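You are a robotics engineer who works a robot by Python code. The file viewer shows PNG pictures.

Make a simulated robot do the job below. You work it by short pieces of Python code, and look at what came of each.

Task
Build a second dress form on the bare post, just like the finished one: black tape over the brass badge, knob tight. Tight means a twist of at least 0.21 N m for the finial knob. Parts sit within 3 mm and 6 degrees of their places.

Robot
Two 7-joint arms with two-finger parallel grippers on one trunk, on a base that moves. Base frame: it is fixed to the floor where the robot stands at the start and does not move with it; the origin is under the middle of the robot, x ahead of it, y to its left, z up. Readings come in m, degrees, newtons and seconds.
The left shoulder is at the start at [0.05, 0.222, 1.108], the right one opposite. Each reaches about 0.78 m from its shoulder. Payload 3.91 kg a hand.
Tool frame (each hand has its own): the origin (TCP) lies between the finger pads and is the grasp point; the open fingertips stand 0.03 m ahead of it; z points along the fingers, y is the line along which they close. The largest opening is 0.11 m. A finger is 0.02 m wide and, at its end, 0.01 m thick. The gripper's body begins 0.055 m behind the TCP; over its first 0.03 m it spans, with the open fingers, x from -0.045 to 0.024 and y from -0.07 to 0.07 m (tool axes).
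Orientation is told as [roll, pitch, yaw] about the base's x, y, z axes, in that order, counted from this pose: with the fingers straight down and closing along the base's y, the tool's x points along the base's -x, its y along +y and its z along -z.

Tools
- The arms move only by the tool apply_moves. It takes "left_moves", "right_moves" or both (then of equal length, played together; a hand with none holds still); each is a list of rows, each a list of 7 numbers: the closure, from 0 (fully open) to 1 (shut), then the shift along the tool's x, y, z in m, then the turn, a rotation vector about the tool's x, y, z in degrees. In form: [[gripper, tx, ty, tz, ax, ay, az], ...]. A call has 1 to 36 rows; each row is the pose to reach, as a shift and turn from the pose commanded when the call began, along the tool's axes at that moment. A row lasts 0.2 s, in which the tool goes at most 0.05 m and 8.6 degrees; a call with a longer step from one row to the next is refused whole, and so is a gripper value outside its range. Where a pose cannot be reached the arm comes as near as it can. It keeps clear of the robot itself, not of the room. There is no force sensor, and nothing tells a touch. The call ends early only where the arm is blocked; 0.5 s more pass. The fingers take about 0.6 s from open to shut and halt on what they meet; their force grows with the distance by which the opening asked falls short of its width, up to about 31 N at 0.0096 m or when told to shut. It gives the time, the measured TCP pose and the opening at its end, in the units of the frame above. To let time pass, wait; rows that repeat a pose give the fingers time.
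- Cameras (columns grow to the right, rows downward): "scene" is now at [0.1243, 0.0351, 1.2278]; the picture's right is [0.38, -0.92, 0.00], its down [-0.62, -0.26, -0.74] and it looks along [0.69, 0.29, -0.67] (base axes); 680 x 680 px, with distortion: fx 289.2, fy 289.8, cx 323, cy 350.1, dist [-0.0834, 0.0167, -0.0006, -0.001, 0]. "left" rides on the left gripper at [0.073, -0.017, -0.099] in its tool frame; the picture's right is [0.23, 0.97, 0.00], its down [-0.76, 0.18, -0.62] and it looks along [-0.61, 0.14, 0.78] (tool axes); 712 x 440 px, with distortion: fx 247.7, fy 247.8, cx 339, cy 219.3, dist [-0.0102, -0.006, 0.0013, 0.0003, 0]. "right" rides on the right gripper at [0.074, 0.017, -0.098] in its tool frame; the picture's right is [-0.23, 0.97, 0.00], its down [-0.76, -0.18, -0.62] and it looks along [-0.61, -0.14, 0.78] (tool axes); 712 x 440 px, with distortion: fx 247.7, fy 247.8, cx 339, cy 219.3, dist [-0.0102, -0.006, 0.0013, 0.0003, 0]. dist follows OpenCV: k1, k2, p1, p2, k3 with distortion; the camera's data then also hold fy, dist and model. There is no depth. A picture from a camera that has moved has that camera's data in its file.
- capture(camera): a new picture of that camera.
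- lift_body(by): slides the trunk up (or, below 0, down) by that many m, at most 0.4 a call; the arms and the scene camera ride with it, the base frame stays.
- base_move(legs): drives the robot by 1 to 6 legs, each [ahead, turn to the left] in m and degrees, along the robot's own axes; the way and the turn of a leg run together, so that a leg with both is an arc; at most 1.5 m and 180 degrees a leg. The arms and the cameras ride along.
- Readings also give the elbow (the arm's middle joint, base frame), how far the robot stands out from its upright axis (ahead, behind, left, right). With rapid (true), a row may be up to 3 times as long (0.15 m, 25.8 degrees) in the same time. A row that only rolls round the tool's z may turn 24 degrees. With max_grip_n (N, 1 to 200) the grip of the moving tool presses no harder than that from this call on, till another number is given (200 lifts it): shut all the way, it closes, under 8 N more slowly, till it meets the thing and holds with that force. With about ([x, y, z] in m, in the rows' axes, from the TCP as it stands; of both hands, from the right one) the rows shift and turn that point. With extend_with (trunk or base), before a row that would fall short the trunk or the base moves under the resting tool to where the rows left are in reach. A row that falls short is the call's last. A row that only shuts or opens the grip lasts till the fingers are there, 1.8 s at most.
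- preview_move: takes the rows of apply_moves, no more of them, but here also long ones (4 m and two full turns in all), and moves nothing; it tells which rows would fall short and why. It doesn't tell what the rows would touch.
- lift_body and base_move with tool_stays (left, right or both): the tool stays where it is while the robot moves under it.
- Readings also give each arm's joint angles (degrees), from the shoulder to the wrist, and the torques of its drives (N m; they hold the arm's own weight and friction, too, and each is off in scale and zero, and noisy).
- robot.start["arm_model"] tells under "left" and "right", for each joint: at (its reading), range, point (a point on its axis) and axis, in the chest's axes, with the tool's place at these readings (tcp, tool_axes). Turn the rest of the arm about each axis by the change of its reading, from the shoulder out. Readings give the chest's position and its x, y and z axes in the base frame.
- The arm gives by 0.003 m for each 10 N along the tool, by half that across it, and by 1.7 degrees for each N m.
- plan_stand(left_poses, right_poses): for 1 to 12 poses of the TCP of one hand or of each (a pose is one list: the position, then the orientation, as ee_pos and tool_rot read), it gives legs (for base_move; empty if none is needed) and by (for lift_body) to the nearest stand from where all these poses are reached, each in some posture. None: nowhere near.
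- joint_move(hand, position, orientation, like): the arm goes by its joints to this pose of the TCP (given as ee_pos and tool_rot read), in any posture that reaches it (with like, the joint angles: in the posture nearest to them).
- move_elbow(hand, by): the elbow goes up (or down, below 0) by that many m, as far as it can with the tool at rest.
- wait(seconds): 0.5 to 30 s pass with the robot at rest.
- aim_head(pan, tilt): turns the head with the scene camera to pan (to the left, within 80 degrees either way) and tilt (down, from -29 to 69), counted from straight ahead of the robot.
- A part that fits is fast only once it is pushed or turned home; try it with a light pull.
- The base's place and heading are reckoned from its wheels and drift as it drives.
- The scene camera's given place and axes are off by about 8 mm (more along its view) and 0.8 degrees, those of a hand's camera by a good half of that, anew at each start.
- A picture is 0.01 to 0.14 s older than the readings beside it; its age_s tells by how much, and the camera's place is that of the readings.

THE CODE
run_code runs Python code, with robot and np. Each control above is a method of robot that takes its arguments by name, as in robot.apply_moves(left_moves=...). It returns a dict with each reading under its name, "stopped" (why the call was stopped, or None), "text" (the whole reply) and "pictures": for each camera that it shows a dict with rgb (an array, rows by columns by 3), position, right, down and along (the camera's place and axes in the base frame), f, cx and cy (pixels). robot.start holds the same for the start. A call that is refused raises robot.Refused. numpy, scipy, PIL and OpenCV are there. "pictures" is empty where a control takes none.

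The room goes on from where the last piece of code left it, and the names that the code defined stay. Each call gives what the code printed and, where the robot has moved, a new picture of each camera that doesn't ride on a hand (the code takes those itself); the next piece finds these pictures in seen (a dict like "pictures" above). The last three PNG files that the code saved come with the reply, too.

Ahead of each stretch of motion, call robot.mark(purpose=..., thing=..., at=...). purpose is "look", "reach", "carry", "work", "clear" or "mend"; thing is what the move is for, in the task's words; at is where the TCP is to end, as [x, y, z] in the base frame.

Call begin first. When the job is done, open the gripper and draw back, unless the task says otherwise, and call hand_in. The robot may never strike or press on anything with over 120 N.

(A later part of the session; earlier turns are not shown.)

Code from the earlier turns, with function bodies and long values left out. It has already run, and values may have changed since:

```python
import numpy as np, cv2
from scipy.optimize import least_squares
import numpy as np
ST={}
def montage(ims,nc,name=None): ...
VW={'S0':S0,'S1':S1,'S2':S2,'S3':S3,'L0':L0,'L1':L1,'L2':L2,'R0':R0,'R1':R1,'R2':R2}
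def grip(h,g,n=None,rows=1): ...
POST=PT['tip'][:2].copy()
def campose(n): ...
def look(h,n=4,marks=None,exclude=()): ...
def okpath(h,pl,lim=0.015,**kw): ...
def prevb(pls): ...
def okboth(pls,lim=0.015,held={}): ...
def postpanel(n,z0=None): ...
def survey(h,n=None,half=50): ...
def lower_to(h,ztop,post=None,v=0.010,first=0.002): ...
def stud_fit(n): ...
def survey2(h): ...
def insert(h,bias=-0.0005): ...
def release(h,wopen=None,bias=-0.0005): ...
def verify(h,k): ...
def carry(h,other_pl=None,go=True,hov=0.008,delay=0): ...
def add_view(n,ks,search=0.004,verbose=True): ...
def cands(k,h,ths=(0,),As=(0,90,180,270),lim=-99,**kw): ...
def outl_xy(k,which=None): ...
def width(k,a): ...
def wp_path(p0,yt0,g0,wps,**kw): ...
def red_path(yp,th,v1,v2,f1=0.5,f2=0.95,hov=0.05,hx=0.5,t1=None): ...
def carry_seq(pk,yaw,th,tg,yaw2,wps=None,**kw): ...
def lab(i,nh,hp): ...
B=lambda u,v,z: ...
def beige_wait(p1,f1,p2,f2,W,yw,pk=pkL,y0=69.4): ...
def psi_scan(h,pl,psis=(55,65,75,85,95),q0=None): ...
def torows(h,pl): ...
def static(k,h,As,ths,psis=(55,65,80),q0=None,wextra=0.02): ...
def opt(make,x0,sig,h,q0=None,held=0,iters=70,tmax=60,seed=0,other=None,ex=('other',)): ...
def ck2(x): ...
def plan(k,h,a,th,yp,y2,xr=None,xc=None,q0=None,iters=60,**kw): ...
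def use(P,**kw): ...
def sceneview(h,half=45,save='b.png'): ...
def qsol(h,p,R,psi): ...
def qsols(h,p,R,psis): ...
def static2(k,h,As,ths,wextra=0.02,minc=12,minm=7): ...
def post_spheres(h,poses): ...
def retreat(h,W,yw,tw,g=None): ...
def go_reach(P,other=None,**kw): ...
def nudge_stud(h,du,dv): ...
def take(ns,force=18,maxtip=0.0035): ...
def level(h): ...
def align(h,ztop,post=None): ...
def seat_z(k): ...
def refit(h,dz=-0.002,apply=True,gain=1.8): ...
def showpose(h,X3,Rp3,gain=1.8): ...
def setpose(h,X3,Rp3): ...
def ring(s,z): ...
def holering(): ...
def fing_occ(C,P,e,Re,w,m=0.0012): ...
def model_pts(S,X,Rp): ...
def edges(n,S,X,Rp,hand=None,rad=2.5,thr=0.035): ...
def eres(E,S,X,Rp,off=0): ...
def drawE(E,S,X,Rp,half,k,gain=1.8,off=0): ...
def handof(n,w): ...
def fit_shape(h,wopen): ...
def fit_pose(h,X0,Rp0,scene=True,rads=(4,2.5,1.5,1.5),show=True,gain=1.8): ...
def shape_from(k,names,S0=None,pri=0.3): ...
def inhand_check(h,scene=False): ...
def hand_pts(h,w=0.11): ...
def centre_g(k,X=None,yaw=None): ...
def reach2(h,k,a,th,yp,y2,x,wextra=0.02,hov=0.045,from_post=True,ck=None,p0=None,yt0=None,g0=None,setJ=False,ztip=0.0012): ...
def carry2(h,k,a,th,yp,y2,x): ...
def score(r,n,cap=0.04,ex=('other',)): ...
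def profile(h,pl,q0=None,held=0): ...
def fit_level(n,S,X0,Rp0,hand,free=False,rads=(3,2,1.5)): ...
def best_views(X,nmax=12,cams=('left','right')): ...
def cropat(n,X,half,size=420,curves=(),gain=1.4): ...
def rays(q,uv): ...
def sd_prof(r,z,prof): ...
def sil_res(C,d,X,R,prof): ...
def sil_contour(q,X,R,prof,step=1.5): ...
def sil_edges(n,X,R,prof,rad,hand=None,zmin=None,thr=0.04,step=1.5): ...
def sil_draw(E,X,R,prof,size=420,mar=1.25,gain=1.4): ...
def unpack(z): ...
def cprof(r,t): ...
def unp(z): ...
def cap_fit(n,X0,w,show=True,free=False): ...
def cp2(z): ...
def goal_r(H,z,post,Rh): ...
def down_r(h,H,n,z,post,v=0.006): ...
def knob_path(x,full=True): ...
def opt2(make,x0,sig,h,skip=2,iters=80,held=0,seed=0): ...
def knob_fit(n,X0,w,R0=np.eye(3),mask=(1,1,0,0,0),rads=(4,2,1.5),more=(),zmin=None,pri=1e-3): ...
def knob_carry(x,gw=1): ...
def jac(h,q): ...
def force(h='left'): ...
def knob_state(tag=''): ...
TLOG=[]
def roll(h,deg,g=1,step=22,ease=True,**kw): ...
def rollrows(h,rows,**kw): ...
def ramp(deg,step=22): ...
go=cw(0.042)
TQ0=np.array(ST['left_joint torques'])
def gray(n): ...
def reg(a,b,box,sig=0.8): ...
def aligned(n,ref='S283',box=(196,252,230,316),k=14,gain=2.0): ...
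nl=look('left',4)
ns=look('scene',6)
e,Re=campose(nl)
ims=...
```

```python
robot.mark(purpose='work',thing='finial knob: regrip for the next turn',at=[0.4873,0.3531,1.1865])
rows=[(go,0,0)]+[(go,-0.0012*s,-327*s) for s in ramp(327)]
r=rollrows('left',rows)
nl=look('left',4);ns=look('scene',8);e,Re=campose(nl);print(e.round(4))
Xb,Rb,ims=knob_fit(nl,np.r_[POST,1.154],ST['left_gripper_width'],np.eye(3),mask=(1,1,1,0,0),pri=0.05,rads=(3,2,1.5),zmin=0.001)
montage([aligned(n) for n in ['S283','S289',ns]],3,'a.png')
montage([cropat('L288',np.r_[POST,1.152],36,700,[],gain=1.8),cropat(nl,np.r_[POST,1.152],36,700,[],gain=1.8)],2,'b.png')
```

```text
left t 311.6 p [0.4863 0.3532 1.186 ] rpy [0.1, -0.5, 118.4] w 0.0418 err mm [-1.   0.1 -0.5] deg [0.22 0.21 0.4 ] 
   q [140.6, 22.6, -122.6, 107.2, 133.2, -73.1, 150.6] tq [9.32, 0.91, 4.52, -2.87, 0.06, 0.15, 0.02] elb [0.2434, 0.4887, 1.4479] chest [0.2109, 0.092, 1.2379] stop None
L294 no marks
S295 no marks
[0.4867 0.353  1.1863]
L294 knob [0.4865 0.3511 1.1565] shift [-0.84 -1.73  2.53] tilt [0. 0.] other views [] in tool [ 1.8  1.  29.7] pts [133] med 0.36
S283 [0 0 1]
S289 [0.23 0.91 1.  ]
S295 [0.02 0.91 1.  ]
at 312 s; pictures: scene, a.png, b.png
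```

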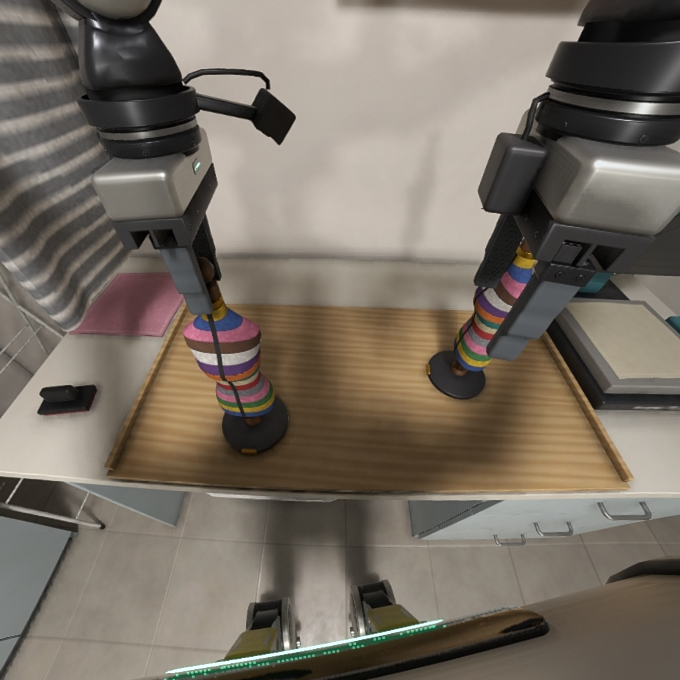

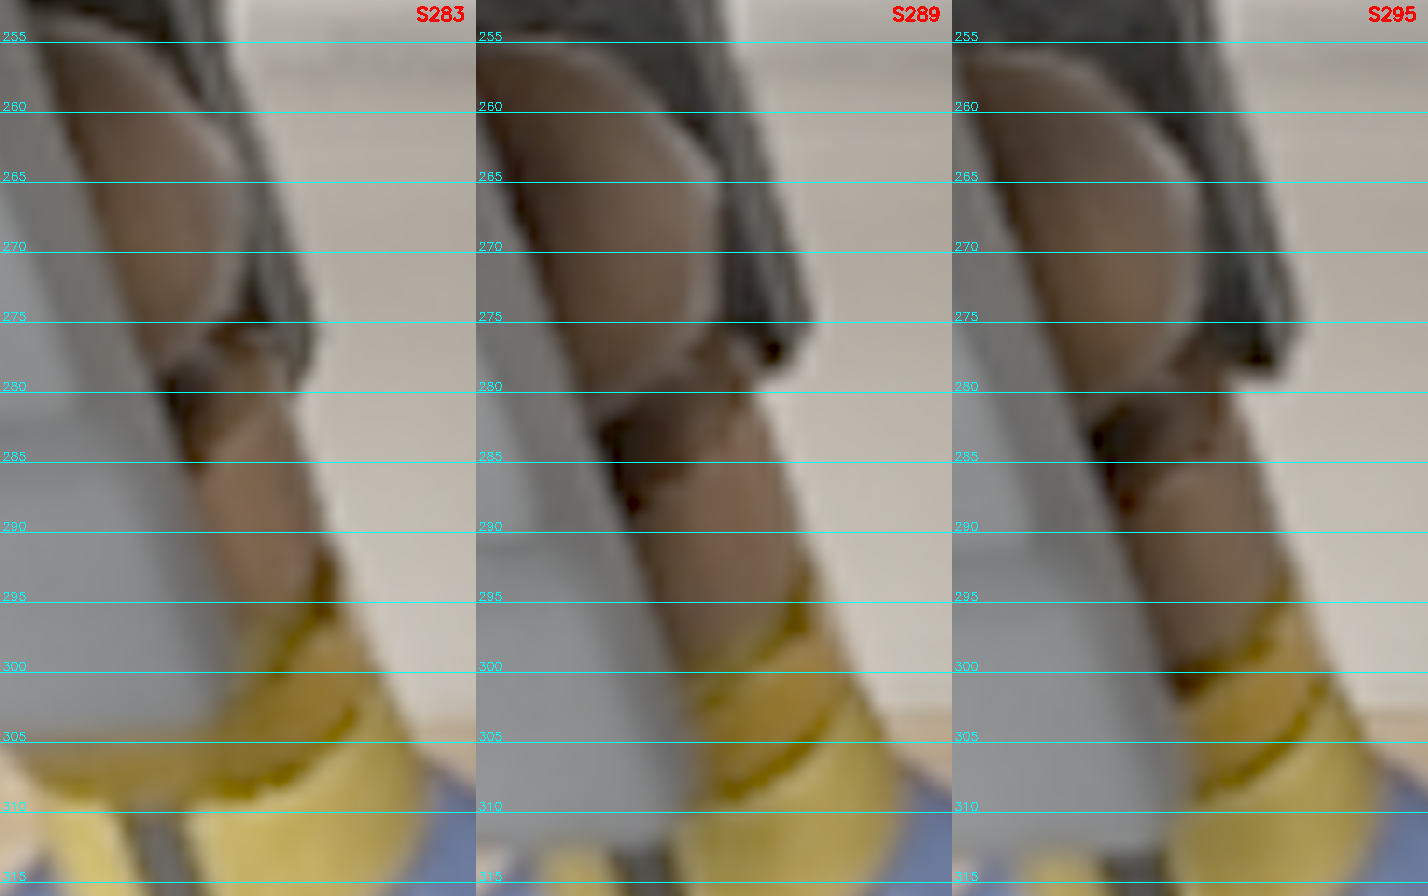

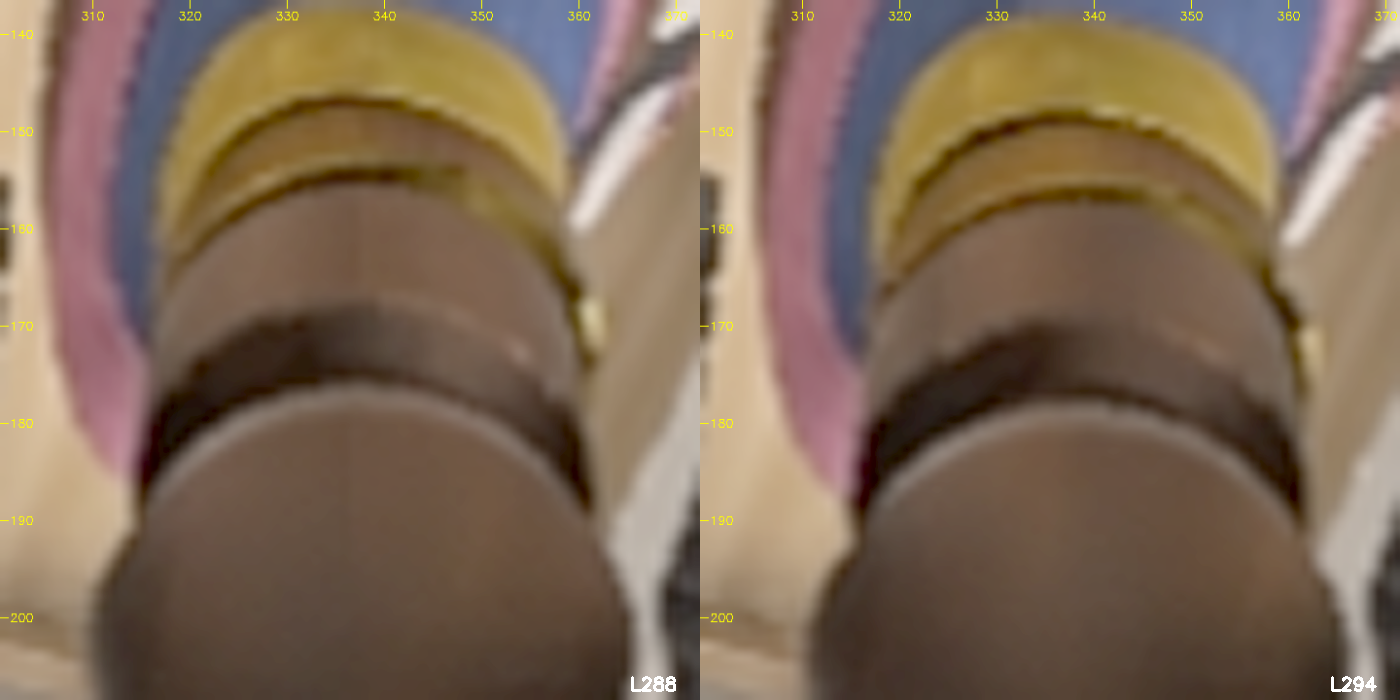

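```python
robot.mark(purpose='work',thing='finial knob: screw it down to the cap',at=[0.4873,0.3531,1.1855])
r=grip('left',1,10)
for k in range(3):
    r=rollrows('left',[(1,0.0003*s,109*s) for s in ramp(109)])
    print(TLOG[-1])
    if TLOG[-1][2]<-0.13 or TLOG[-1][3]<-0.8 or r['stopped']: break
nl=look('left',4);ns=look('scene',6);e,Re=campose(nl);print(e.round(4))
montage([cropat(nl,np.r_[POST,1.152],36,700,[],gain=1.8),cropat(ns,np.r_[POST,1.05],110,700,[],gain=1.4)],2,'a.png')
```

```text
left t 313.1 p [0.4871 0.3542 1.1851] rpy [0.1, -0.4, 118.0] w 0.027 err mm [-0.2  1.1 -1.4] deg [0.13 0.16 0.  ] 
   q [140.5, 22.7, -122.5, 107.2, 133.1, -73.1, 150.4] tq [9.32, 0.83, 4.87, -3.0, -0.08, 0.27, 0.07] elb [0.2448, 0.4888, 1.4467] chest [0.2105, 0.0919, 1.2379] stop None
left t 314.7 p [0.4878 0.3534 1.1865] rpy [0.3, -0.1, 8.8] w 0.027 err mm [0.5 0.3 0.3] deg [ 0.14 -0.16 -0.2 ] 
   q [124.9, 28.9, -103.7, 107.4, 119.8, -85.6, 50.9] tq [10.07, 1.05, 5.91, -2.7, -0.22, -0.34, -0.01] elb [0.2628, 0.5342, 1.388] chest [0.2111, 0.0919, 1.238] stop None
(9, 1, -0.01, 0.2, 1.1865)
left t 316.2 p [0.4872 0.3537 1.1864] rpy [-0.1, 0.1, -100.0] w 0.027 err mm [-0.1  0.6  0.5] deg [-0.06 -0.03  0.  ] 
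   q [112.2, 30.1, -89.0, 107.4, 112.1, -95.9, -53.0] tq [10.25, 0.96, 6.11, -1.96, -0.38, -0.28, -0.03] elb [0.2787, 0.5482, 1.3406] chest [0.2108, 0.0917, 1.2381] stop None
(-100, 1, -0.03, -0.0, 1.1864)
left t 317.7 p [0.4871 0.3542 1.1862] rpy [-0.3, -0.4, 150.9] w 0.027 err mm [-0.2  1.1  0.6] deg [ 0.28  0.09 -0.1 ] 
   q [103.6, 29.2, -78.7, 107.3, 107.0, -103.6, -159.3] tq [10.37, 0.17, 6.26, -1.59, -0.23, -0.05, -0.01] elb [0.2915, 0.5526, 1.3056] chest [0.21, 0.0922, 1.2371] stop None
(-209, 1, -0.01, 0.1, 1.1862)
L296 no marks
S297 no marks
[0.4864 0.3534 1.1861]
at 318 s; pictures: scene, a.png
```

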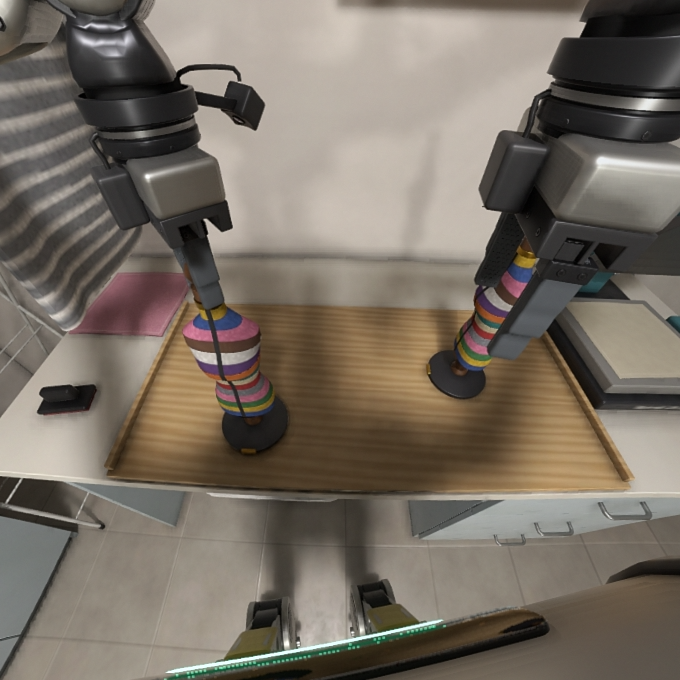

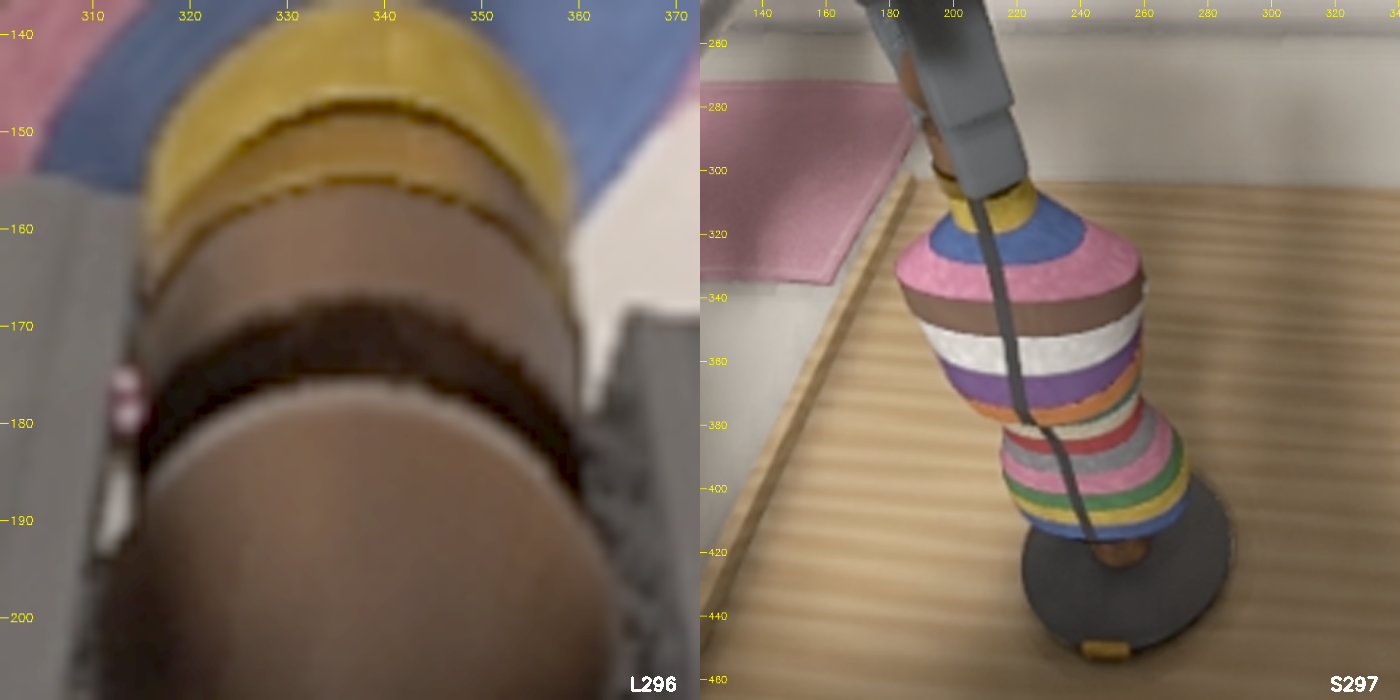

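```python
robot.mark(purpose='work',thing='finial knob: regrip for the next turn',at=[0.4873,0.3531,1.1860])
rows=[(go,0,0)]+[(go,-0.0004*s,-327*s) for s in ramp(327)]
r=rollrows('left',rows)
nl=look('left',4);ns=look('scene',8);e,Re=campose(nl);print(e.round(4))
montage([aligned(n) for n in ['S289','S295',ns]],3,'a.png')
montage([cropat('L294',np.r_[POST,1.152],36,700,[],gain=1.8),cropat(nl,np.r_[POST,1.152],36,700,[],gain=1.8)],2,'b.png')
```

```text
left t 321.8 p [0.4868 0.3532 1.1866] rpy [0.0, -0.2, 118.3] w 0.0415 err mm [-0.5  0.1  0.6] deg [ 0.   -0.02  0.3 ] 
   q [139.7, 23.4, -121.1, 107.4, 132.2, -73.9, 151.8] tq [8.8, 0.38, 4.87, -3.08, -0.04, 0.06, 0.01] elb [0.2454, 0.4951, 1.4478] chest [0.21, 0.0924, 1.2372] stop None
L298 no marks
S299 no marks
[0.486  0.3527 1.1867]
S289 [0.23 0.91 1.  ]
S295 [0.02 0.91 1.  ]
S299 [-0.27  0.43  1.  ]
at 322 s; pictures: scene, a.png, b.png
```

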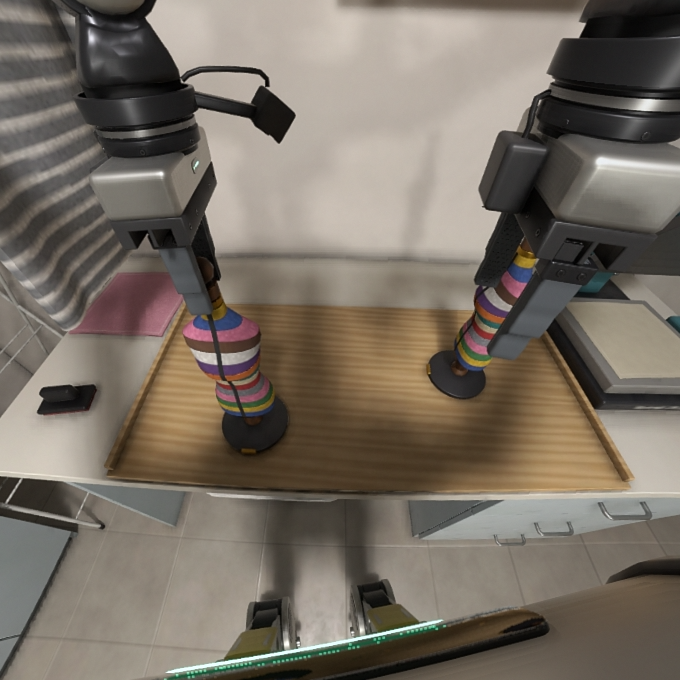

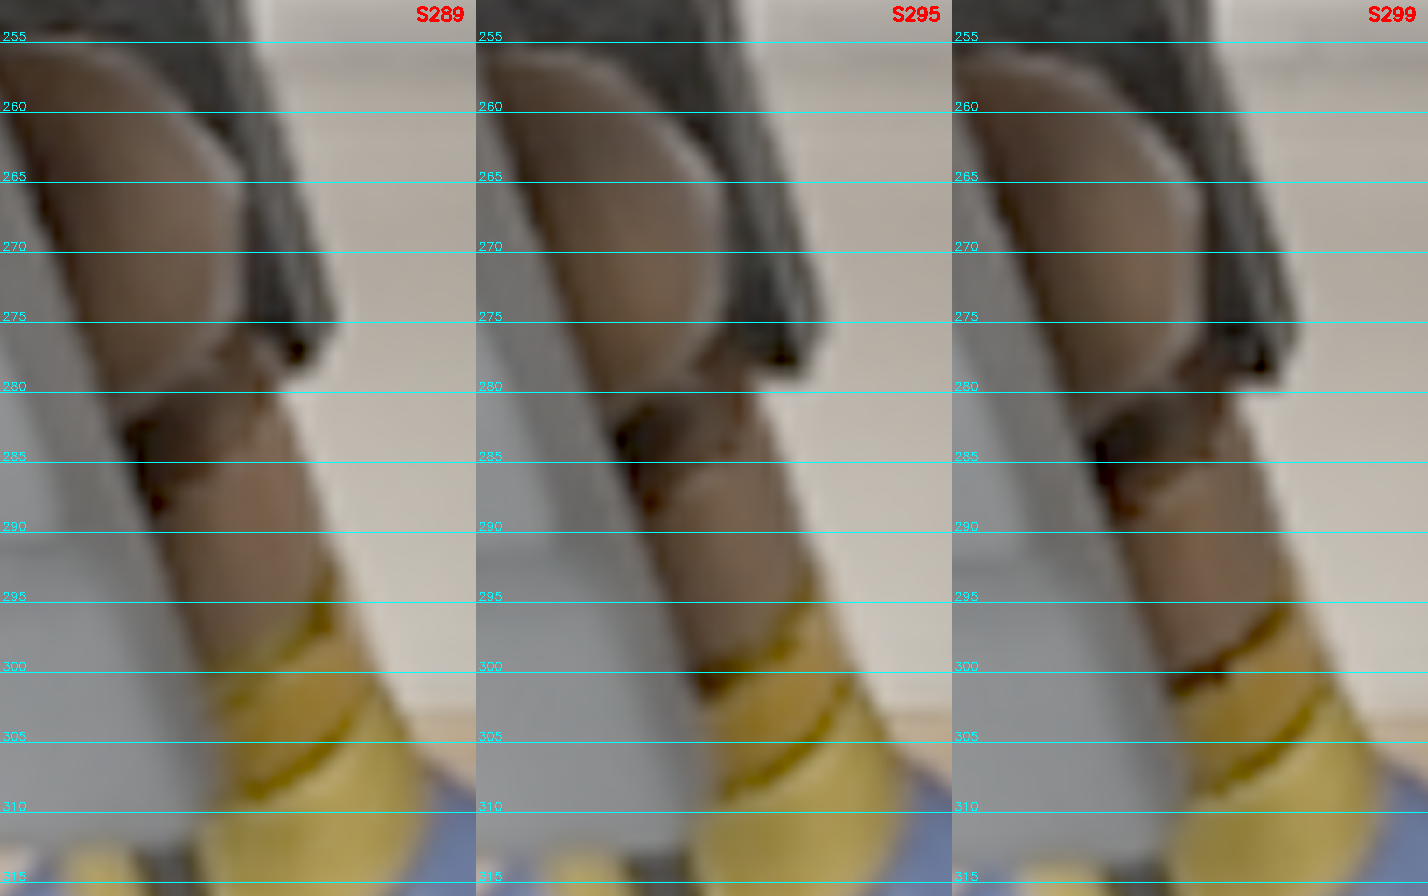

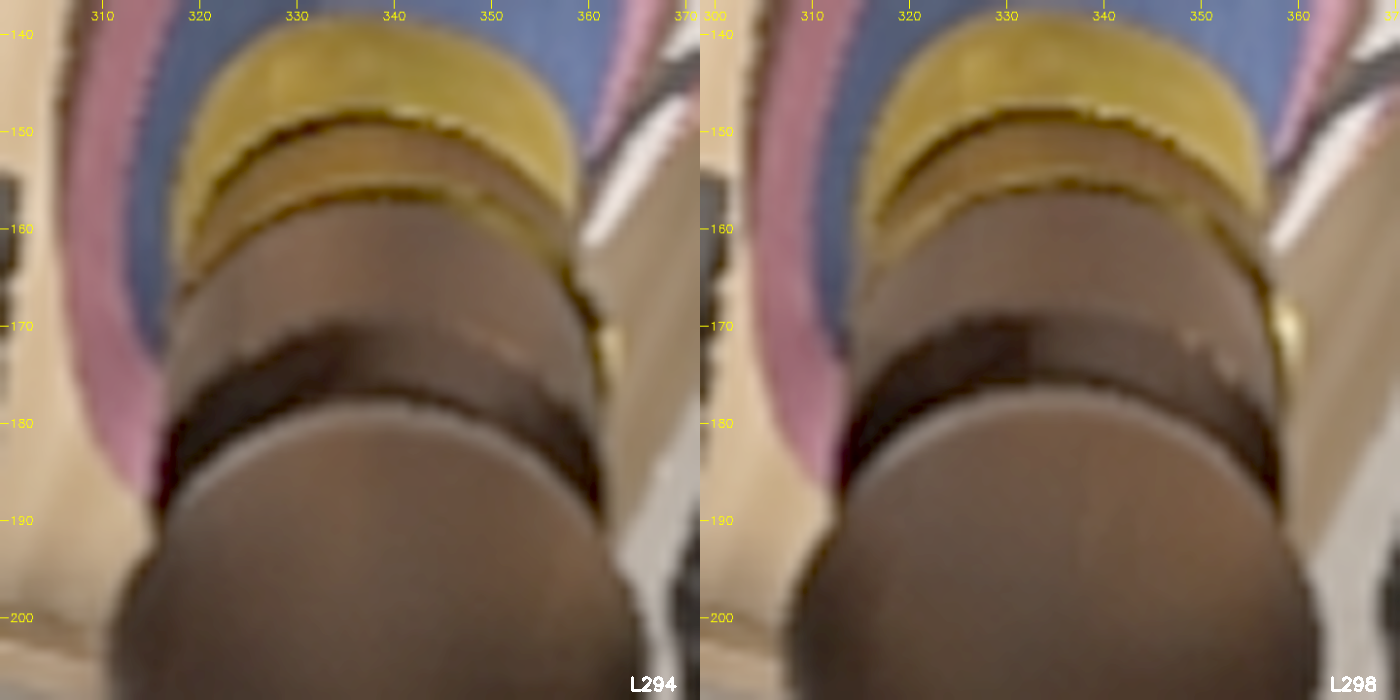

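```python
robot.mark(purpose='work',thing='finial knob: screw it down to the cap',at=[0.4873,0.3531,1.1852])
r=grip('left',1,12)
for k in range(4):
    r=rollrows('left',[(1,0.0002*s,82*s) for s in ramp(82)])
    print(TLOG[-1])
    if TLOG[-1][2]<-0.11 or TLOG[-1][3]<-0.7 or r['stopped']: break
nl=look('left',4);ns=look('scene',6);e,Re=campose(nl);print(e.round(4))
montage([cropat(nl,np.r_[POST,1.165],45,700,[],gain=1.8),cropat(ns,np.r_[POST,1.05],110,700,[],gain=1.4)],2,'a.png')
```

```text
left t 322.9 p [0.4873 0.3535 1.1869] rpy [-0.1, -0.3, 117.9] w 0.0266 err mm [0.  0.4 0.9] deg [ 0.14 -0.06 -0.1 ] 
   q [139.7, 23.5, -121.0, 107.4, 132.0, -74.0, 151.5] tq [8.88, 0.08, 4.76, -2.45, 0.49, -0.16, 0.01] elb [0.2454, 0.4951, 1.4478] chest [0.2103, 0.0925, 1.2372] stop None
left t 324.4 p [0.487  0.3539 1.1867] rpy [0.0, -0.2, 35.7] w 0.0259 err mm [-0.3  0.8  0.9] deg [-0.06 -0.27 -0.3 ] 
   q [127.8, 28.4, -107.1, 107.4, 122.0, -83.3, 76.3] tq [8.78, 0.61, 4.61, -2.62, -0.18, -0.34, -0.02] elb [0.259, 0.5276, 1.4001] chest [0.2097, 0.0917, 1.238] stop None
(36, 1, -0.02, 0.3, 1.1867)
left t 325.8 p [0.4874 0.3535 1.1857] rpy [0.2, 0.2, -46.2] w 0.0259 err mm [0.1 0.4 0.1] deg [ 0.11 -0.12 -0.2 ] 
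   q [118.5, 29.7, -96.0, 107.2, 115.8, -91.1, -1.4] tq [10.47, 0.27, 5.91, -2.59, -0.28, 0.41, -0.02] elb [0.273, 0.5445, 1.3626] chest [0.2098, 0.091, 1.2368] stop None
(-46, 1, -0.02, 0.2, 1.1857)
left t 327.2 p [0.4872 0.3535 1.1855] rpy [-0.1, 0.3, -128.2] w 0.0259 err mm [-0.1  0.4  0.1] deg [ 0.12 -0.22 -0.2 ] 
   q [109.5, 30.0, -85.6, 107.5, 110.3, -98.2, -80.1] tq [9.02, -0.89, 5.55, -1.3, -0.08, 0.03, -0.01] elb [0.282, 0.549, 1.3282] chest [0.2098, 0.0921, 1.2385] stop None
(-128, 1, -0.01, 0.2, 1.1855)
left t 328.5 p [0.4871 0.3544 1.1859] rpy [-0.3, -0.1, 149.7] w 0.0259 err mm [-0.2  1.3  0.7] deg [ 0.13 -0.18 -0.3 ] 
   q [102.6, 29.4, -78.1, 107.6, 106.2, -103.7, -160.5] tq [10.28, 0.74, 6.05, -1.48, -0.28, -0.32, -0.05] elb [0.2952, 0.5536, 1.306] chest [0.2107, 0.0902, 1.2402] stop None
(-210, 1, -0.05, 0.3, 1.1859)
L300 no marks
S301 no marks
[0.4869 0.3533 1.1856]
at 329 s; pictures: scene, a.png
```

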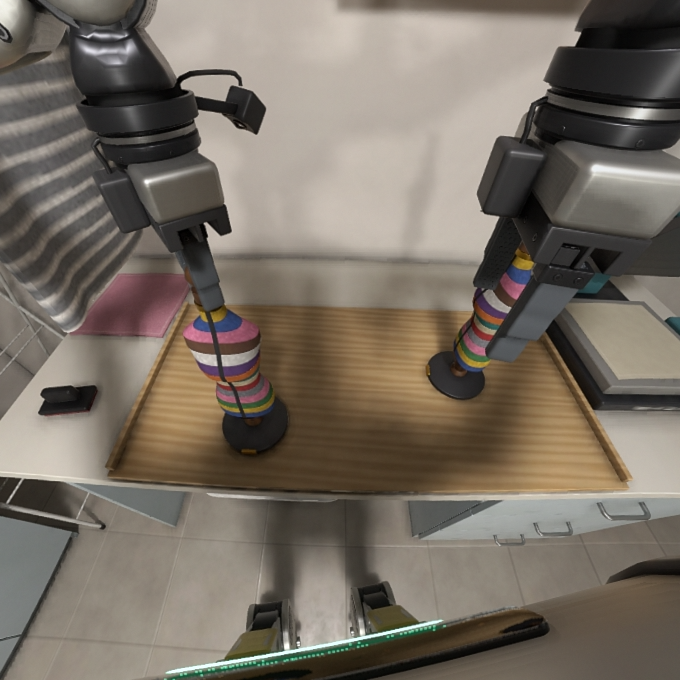

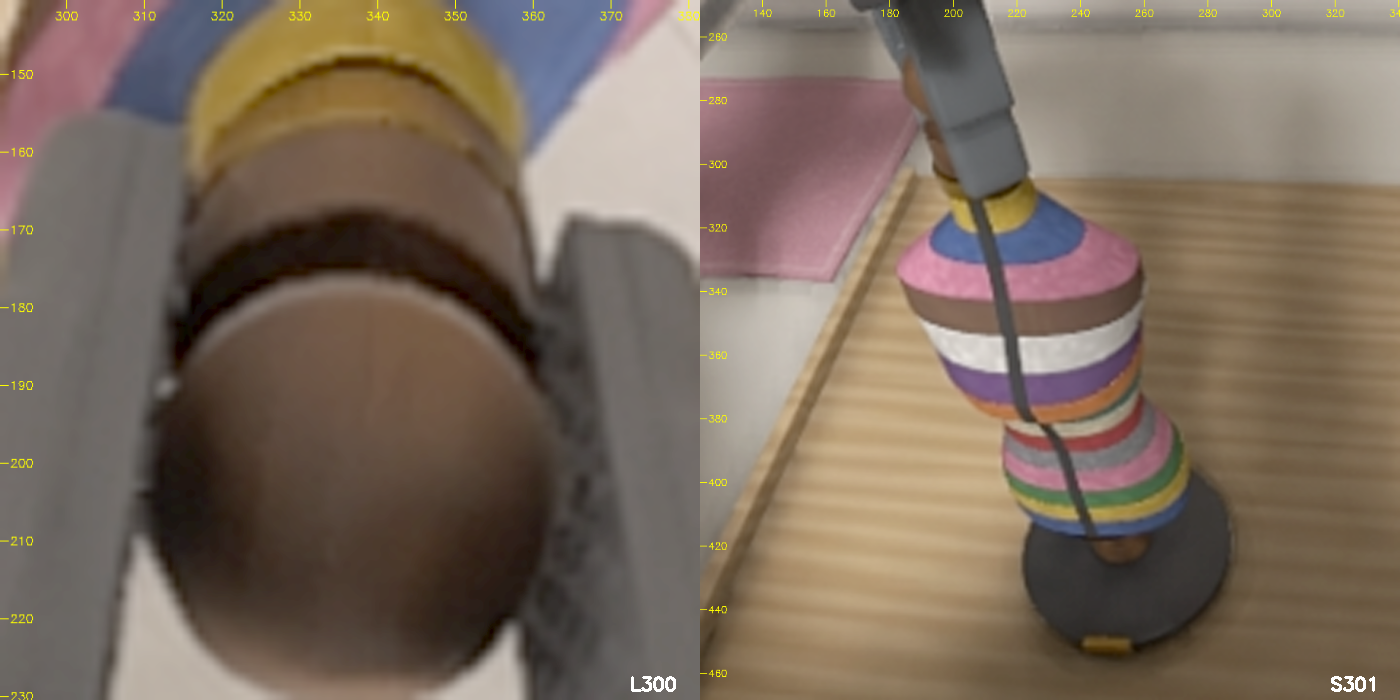

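```python
robot.mark(purpose='work',thing='finial knob: regrip for the next turn',at=[0.4873,0.3531,1.1855])
rows=[(go,0,0)]+[(go,-0.0003*s,-328*s) for s in ramp(328)]
r=rollrows('left',rows)
nl0=look('left',4);ns0=look('scene',8);e,Re=campose(nl0);print(e.round(4))
montage([aligned(n) for n in ['S295','S299',ns0]],3,'a.png')
montage([cropat('L298',np.r_[POST,1.165],45,700,[],gain=1.8),cropat(nl0,np.r_[POST,1.165],45,700,[],gain=1.8)],2,'b.png')
```

```text
left t 332.8 p [0.4872 0.3548 1.186 ] rpy [0.2, -0.2, 118.4] w 0.0419 err mm [-0.1  1.7  0.5] deg [-0.09  0.16  0.4 ] 
   q [139.1, 23.7, -120.7, 107.2, 131.7, -74.3, 151.7] tq [9.12, 0.05, 5.16, -3.15, 0.13, 0.04, -0.07] elb [0.2467, 0.4981, 1.4452] chest [0.2113, 0.0918, 1.2392] stop None
L302 no marks
S303 no marks
[0.4874 0.354  1.1867]
S295 [0.02 0.91 1.  ]
S299 [-0.27  0.43  1.  ]
S303 [0.02 1.01 1.  ]
at 333 s; pictures: scene, a.png, b.png
```

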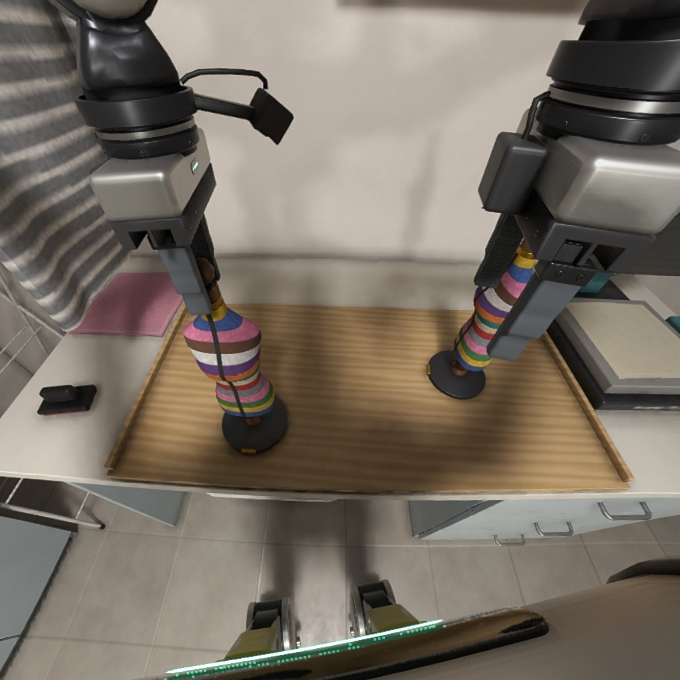

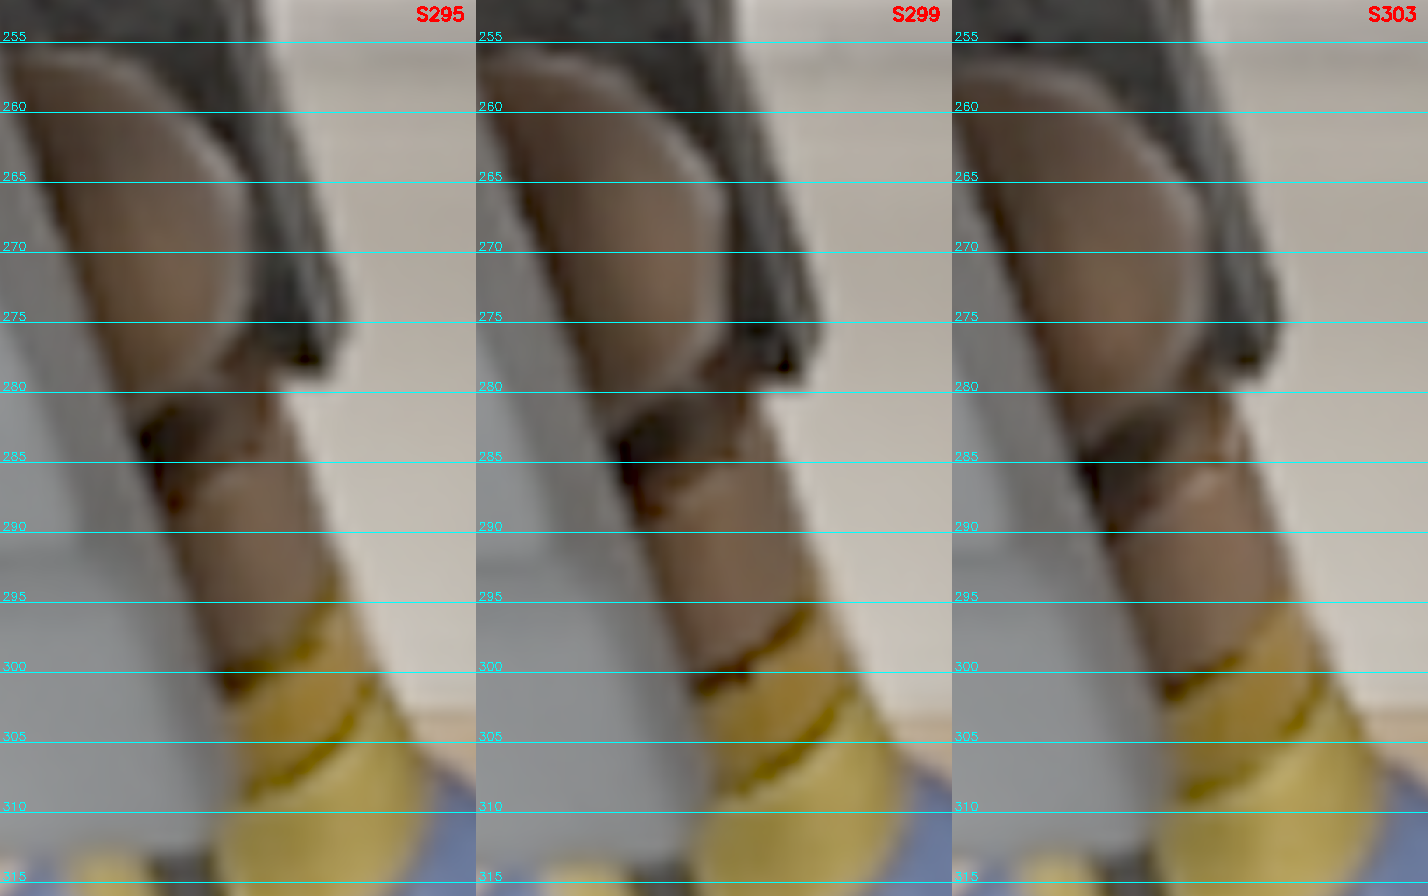

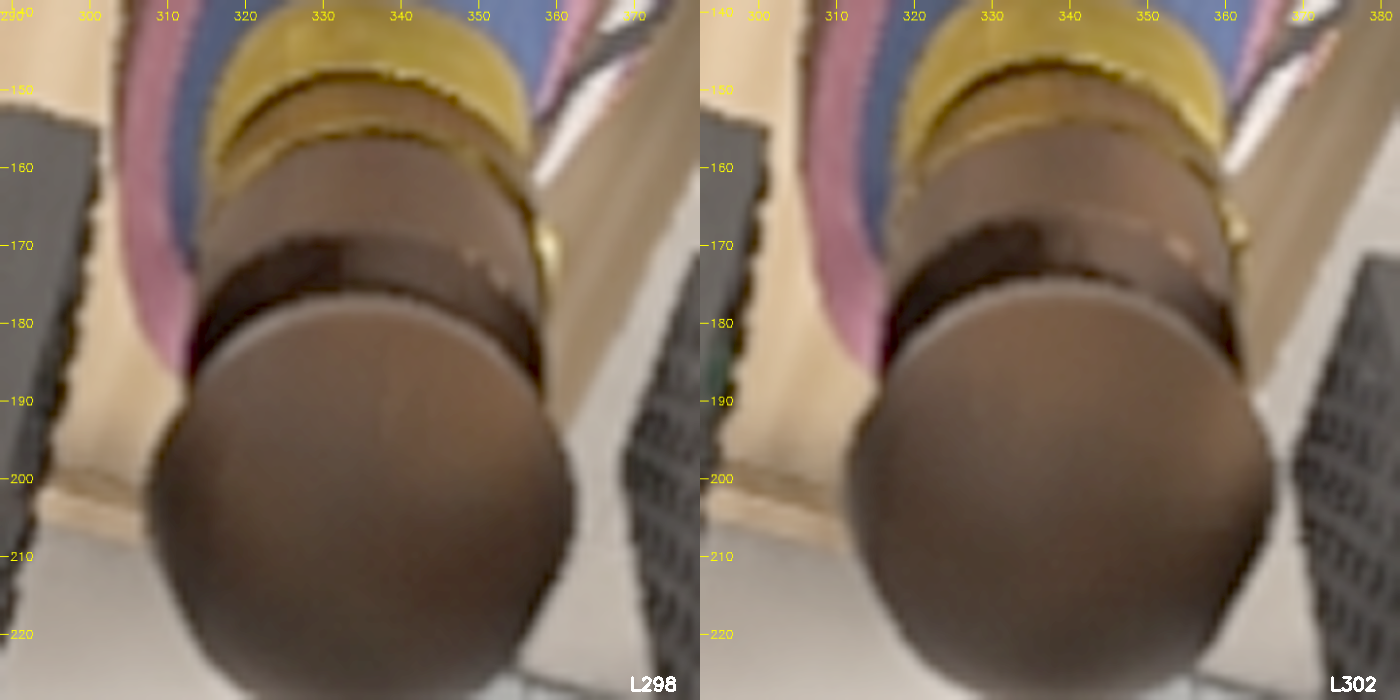

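```python
robot.mark(purpose='work',thing='finial knob: screw it down to the cap',at=[0.4873,0.3531,1.1850])
r=grip('left',1,12)
for k in range(5):
    r=rollrows('left',[(1,0.00015*s,65*s) for s in ramp(65)])
    print(TLOG[-1])
    if TLOG[-1][2]<-0.11 or TLOG[-1][3]>0.7 or r['stopped']: break
nl=look('left',4);ns=look('scene',6);e,Re=campose(nl);print(e.round(4))
montage([cropat(nl,np.r_[POST,1.165],45,700,[],gain=1.8),cropat(ns,np.r_[POST,1.05],110,700,[],gain=1.4)],2,'a.png')
```

```text
left t 333.9 p [0.4868 0.3544 1.1862] rpy [0.1, -0.3, 117.8] w 0.0267 err mm [-0.5  1.3  0.7] deg [ 0.04  0.12 -0.2 ] 
   q [139.0, 23.7, -120.6, 107.1, 131.7, -74.4, 151.3] tq [8.96, -0.07, 4.89, -3.91, -0.34, 0.42, 0.0] elb [0.2467, 0.4981, 1.4452] chest [0.211, 0.0915, 1.2392] stop None
left t 335.1 p [0.4872 0.3535 1.1864] rpy [0.3, -0.1, 52.8] w 0.0267 err mm [-0.1  0.4  1. ] deg [ 0.08  0.07 -0.2 ] 
   q [129.3, 27.5, -109.0, 107.1, 123.3, -82.2, 92.6] tq [8.49, -1.15, 5.71, -2.3, 0.22, 0.47, 0.0] elb [0.2592, 0.524, 1.4061] chest [0.2109, 0.0919, 1.2393] stop None
(53, 1, 0.0, 0.2, 1.1864)
left t 336.2 p [0.4875 0.3534 1.1863] rpy [0.2, 0.0, -11.9] w 0.0267 err mm [0.2 0.3 1.1] deg [ 0.02 -0.15  0.1 ] 
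   q [121.1, 29.5, -99.2, 107.3, 117.4, -88.7, 31.9] tq [8.73, 0.67, 5.04, -1.45, -0.21, -0.25, -0.12] elb [0.2652, 0.54, 1.3737] chest [0.2098, 0.092, 1.2372] stop None
(-12, 1, -0.12, -0.1, 1.1863)
L304 no marks
S305 no marks
[0.4875 0.3527 1.186 ]
at 336 s; pictures: scene, a.png
```

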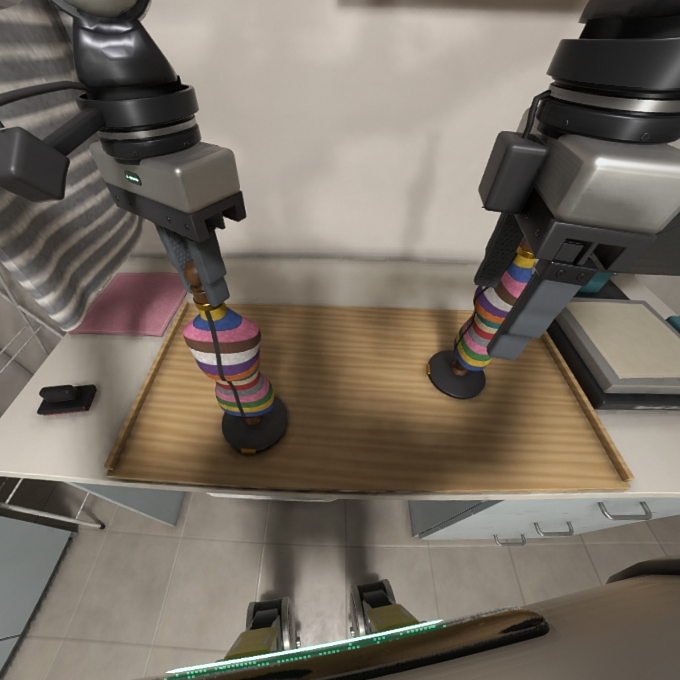

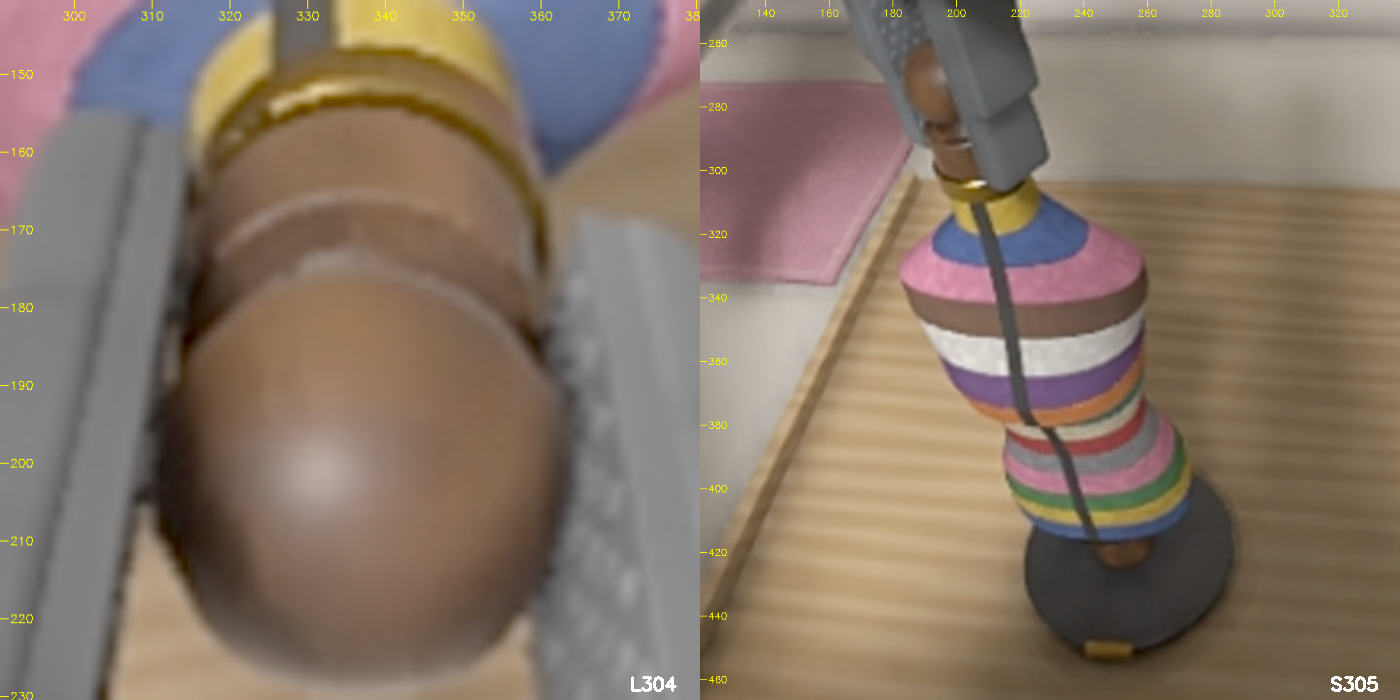

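```python
robot.mark(purpose='work',thing='finial knob: tighten',at=[0.4873,0.3531,1.1852])
r=rollrows('left',[(1,0,8),(1,0,15)],max_grip_n=20)
print(TLOG[-3:])
nl=look('left',4);ns=look('scene',6);e,Re=campose(nl);print(e.round(4))
print([VW[n]['st']['left_joint torques'] for n in (nl,ns)] if isinstance(VW[nl]['st'],dict) and 'left_joint torques' in VW[nl]['st'] else VW[nl]['st'].keys())
montage([cropat(nl,np.r_[POST,1.165],45,700,[],gain=1.8),cropat(ns,np.r_[POST,1.05],110,700,[],gain=1.4)],2,'a.png')
```

```text
left t 336.9 p [0.4861 0.3528 1.1864] rpy [-0.1, 0.2, -26.7] w 0.0265 err mm [-1.2 -0.3  1.2] deg [-0.17  0.11  0.3 ] 
   q [119.4, 29.9, -97.6, 107.4, 116.5, -89.9, 17.6] tq [9.5, 0.37, 5.15, -1.03, -0.16, -0.22, -0.17] elb [0.272, 0.5425, 1.3704] chest [0.2103, 0.092, 1.2384] stop None
[(53, 1, 0.0, 0.2, 1.1864), (-12, 1, -0.12, -0.1, 1.1863), (-27, 1, -0.17, -0.3, 1.1864)]
L306 no marks
S307 no marks
[0.4866 0.3531 1.1861]
[[9.5, 0.37, 5.15, -1.03, -0.16, -0.22, -0.17], [9.5, 0.37, 5.15, -1.03, -0.16, -0.22, -0.17]]
at 337 s; pictures: scene, a.png
```

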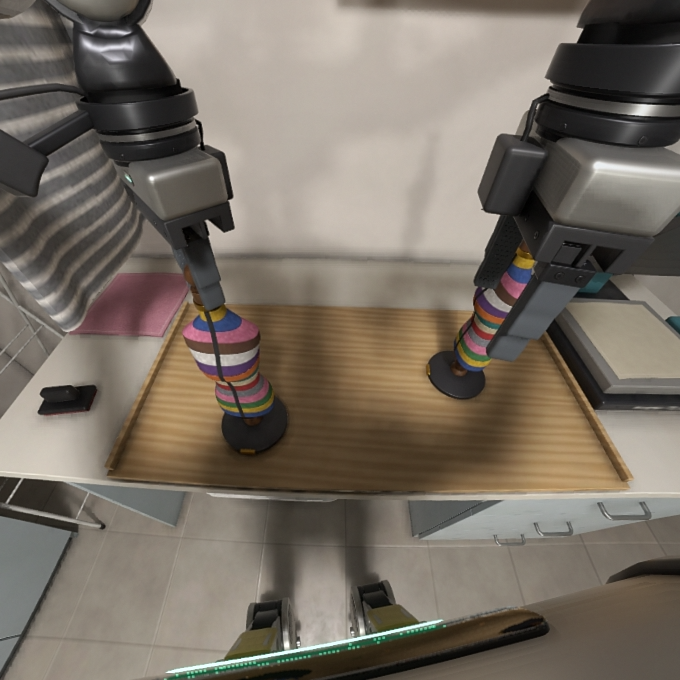

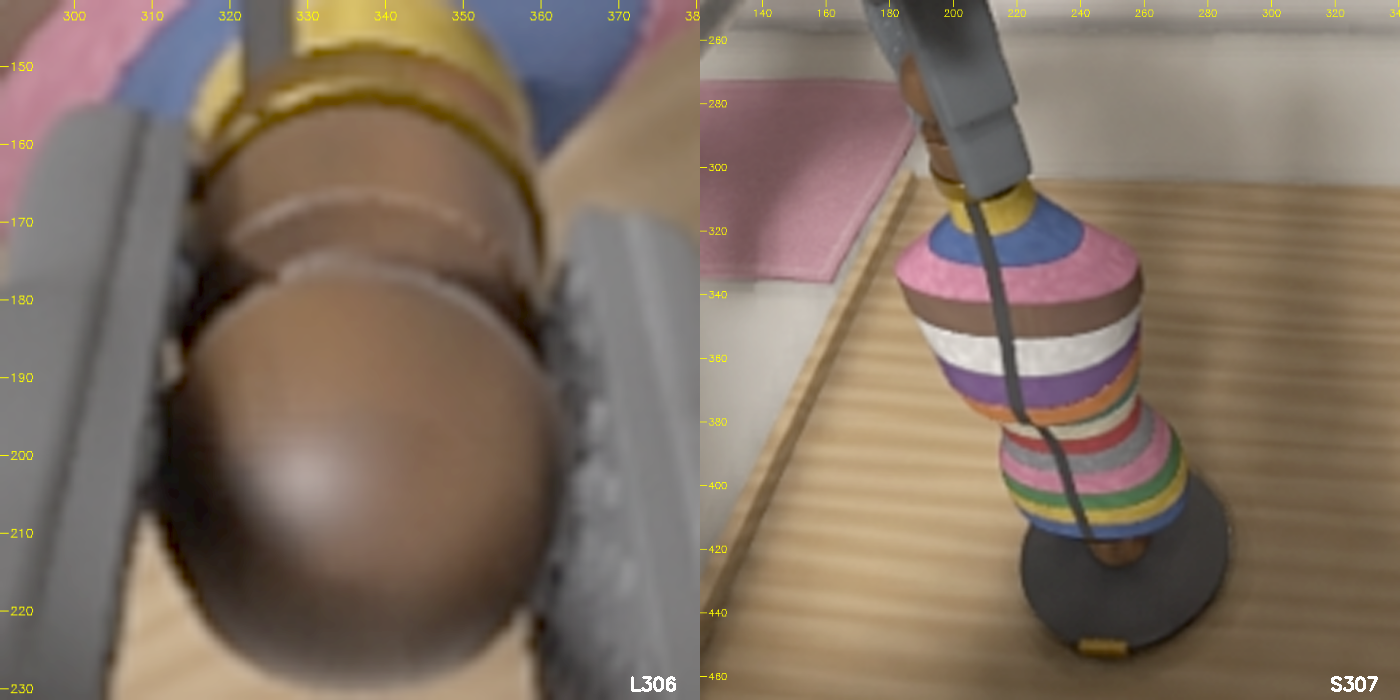

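```python
from scipy.ndimage import map_coordinates
def regs(a,b,boxes):
    return [reg(a,b,bx)[:2].round(2) for bx in boxes]
boxes={'pinkcloth':(70,300,100,340),'tray corner':(100,445,135,482),'base right':(270,400,296,452),'base left':(216,412,232,448),'badge':(238,445,258,458),'tape low':(228,388,248,414),'tape mid':(208,335,226,372),'tape top':(203,312,220,330),'shoulder L':(178,322,196,348),'shoulder R':(248,320,266,350)}
print(list(boxes))
for n in ['S291','S297','S301','S303','S305','S307']:
    print(n,*regs('S299',n,boxes.values()))
ims=[cropat(n,np.r_[POST,0.89],50,600,[],gain=1.6) for n in ['S303','S305','S307']]
montage(ims,3,'a.png')
```

```text
['pinkcloth', 'tray corner', 'base right', 'base left', 'badge', 'tape low', 'tape mid', 'tape top', 'shoulder L', 'shoulder R']
S291 [-0.06  0.28] [-0.29 -0.14] [-0.07 -0.12] [ 0.07 -0.18] [ 0.22 -0.23] [-0.05 -0.33] [-0.25 -0.45] [-0.24 -0.02] [-0.22 -0.26] [-0.42 -0.61]
S297 [-0.13  0.36] [-0.16 -0.1 ] [-0.03 -0.03] [-0.02 -0.08] [0.   0.02] [-0.04 -0.12] [-0.05 -0.16] [0.09 0.16] [-0.02 -0.15] [ 0.06 -0.25]
S301 [1.32 1.26] [0.85 0.48] [0.09 0.72] [0.31 0.71] [0.35 0.4 ] [0.12 0.81] [0.09 1.41] [0.27 2.15] [0.28 1.52] [-0.06  1.4 ]
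S303 [0.35 0.23] [0.21 0.13] [0.01 0.14] [0.03 0.1 ] [0.04 0.05] [0.05 0.24] [0.11 0.59] [-0.33  0.16] [0.33 0.59] [0.33 0.71]
S305 [0.42 0.12] [-0.28  0.01] [-0.14 -0.01] [-0.16 -0.  ] [-0.31  0.03] [-0.29  0.06] [-0.38  0.25] [0.1  0.73] [-0.03  0.39] [0.06 0.36]
S307 [ 0.67 -0.02] [0.07 0.21] [-0.39  0.31] [-0.34  0.34] [-0.75  0.27] [-0.87  0.53] [-1.08  0.99] [-0.54  1.55] [-0.08  0.95] [-0.36  1.32]
at 337 s; pictures: a.png
```

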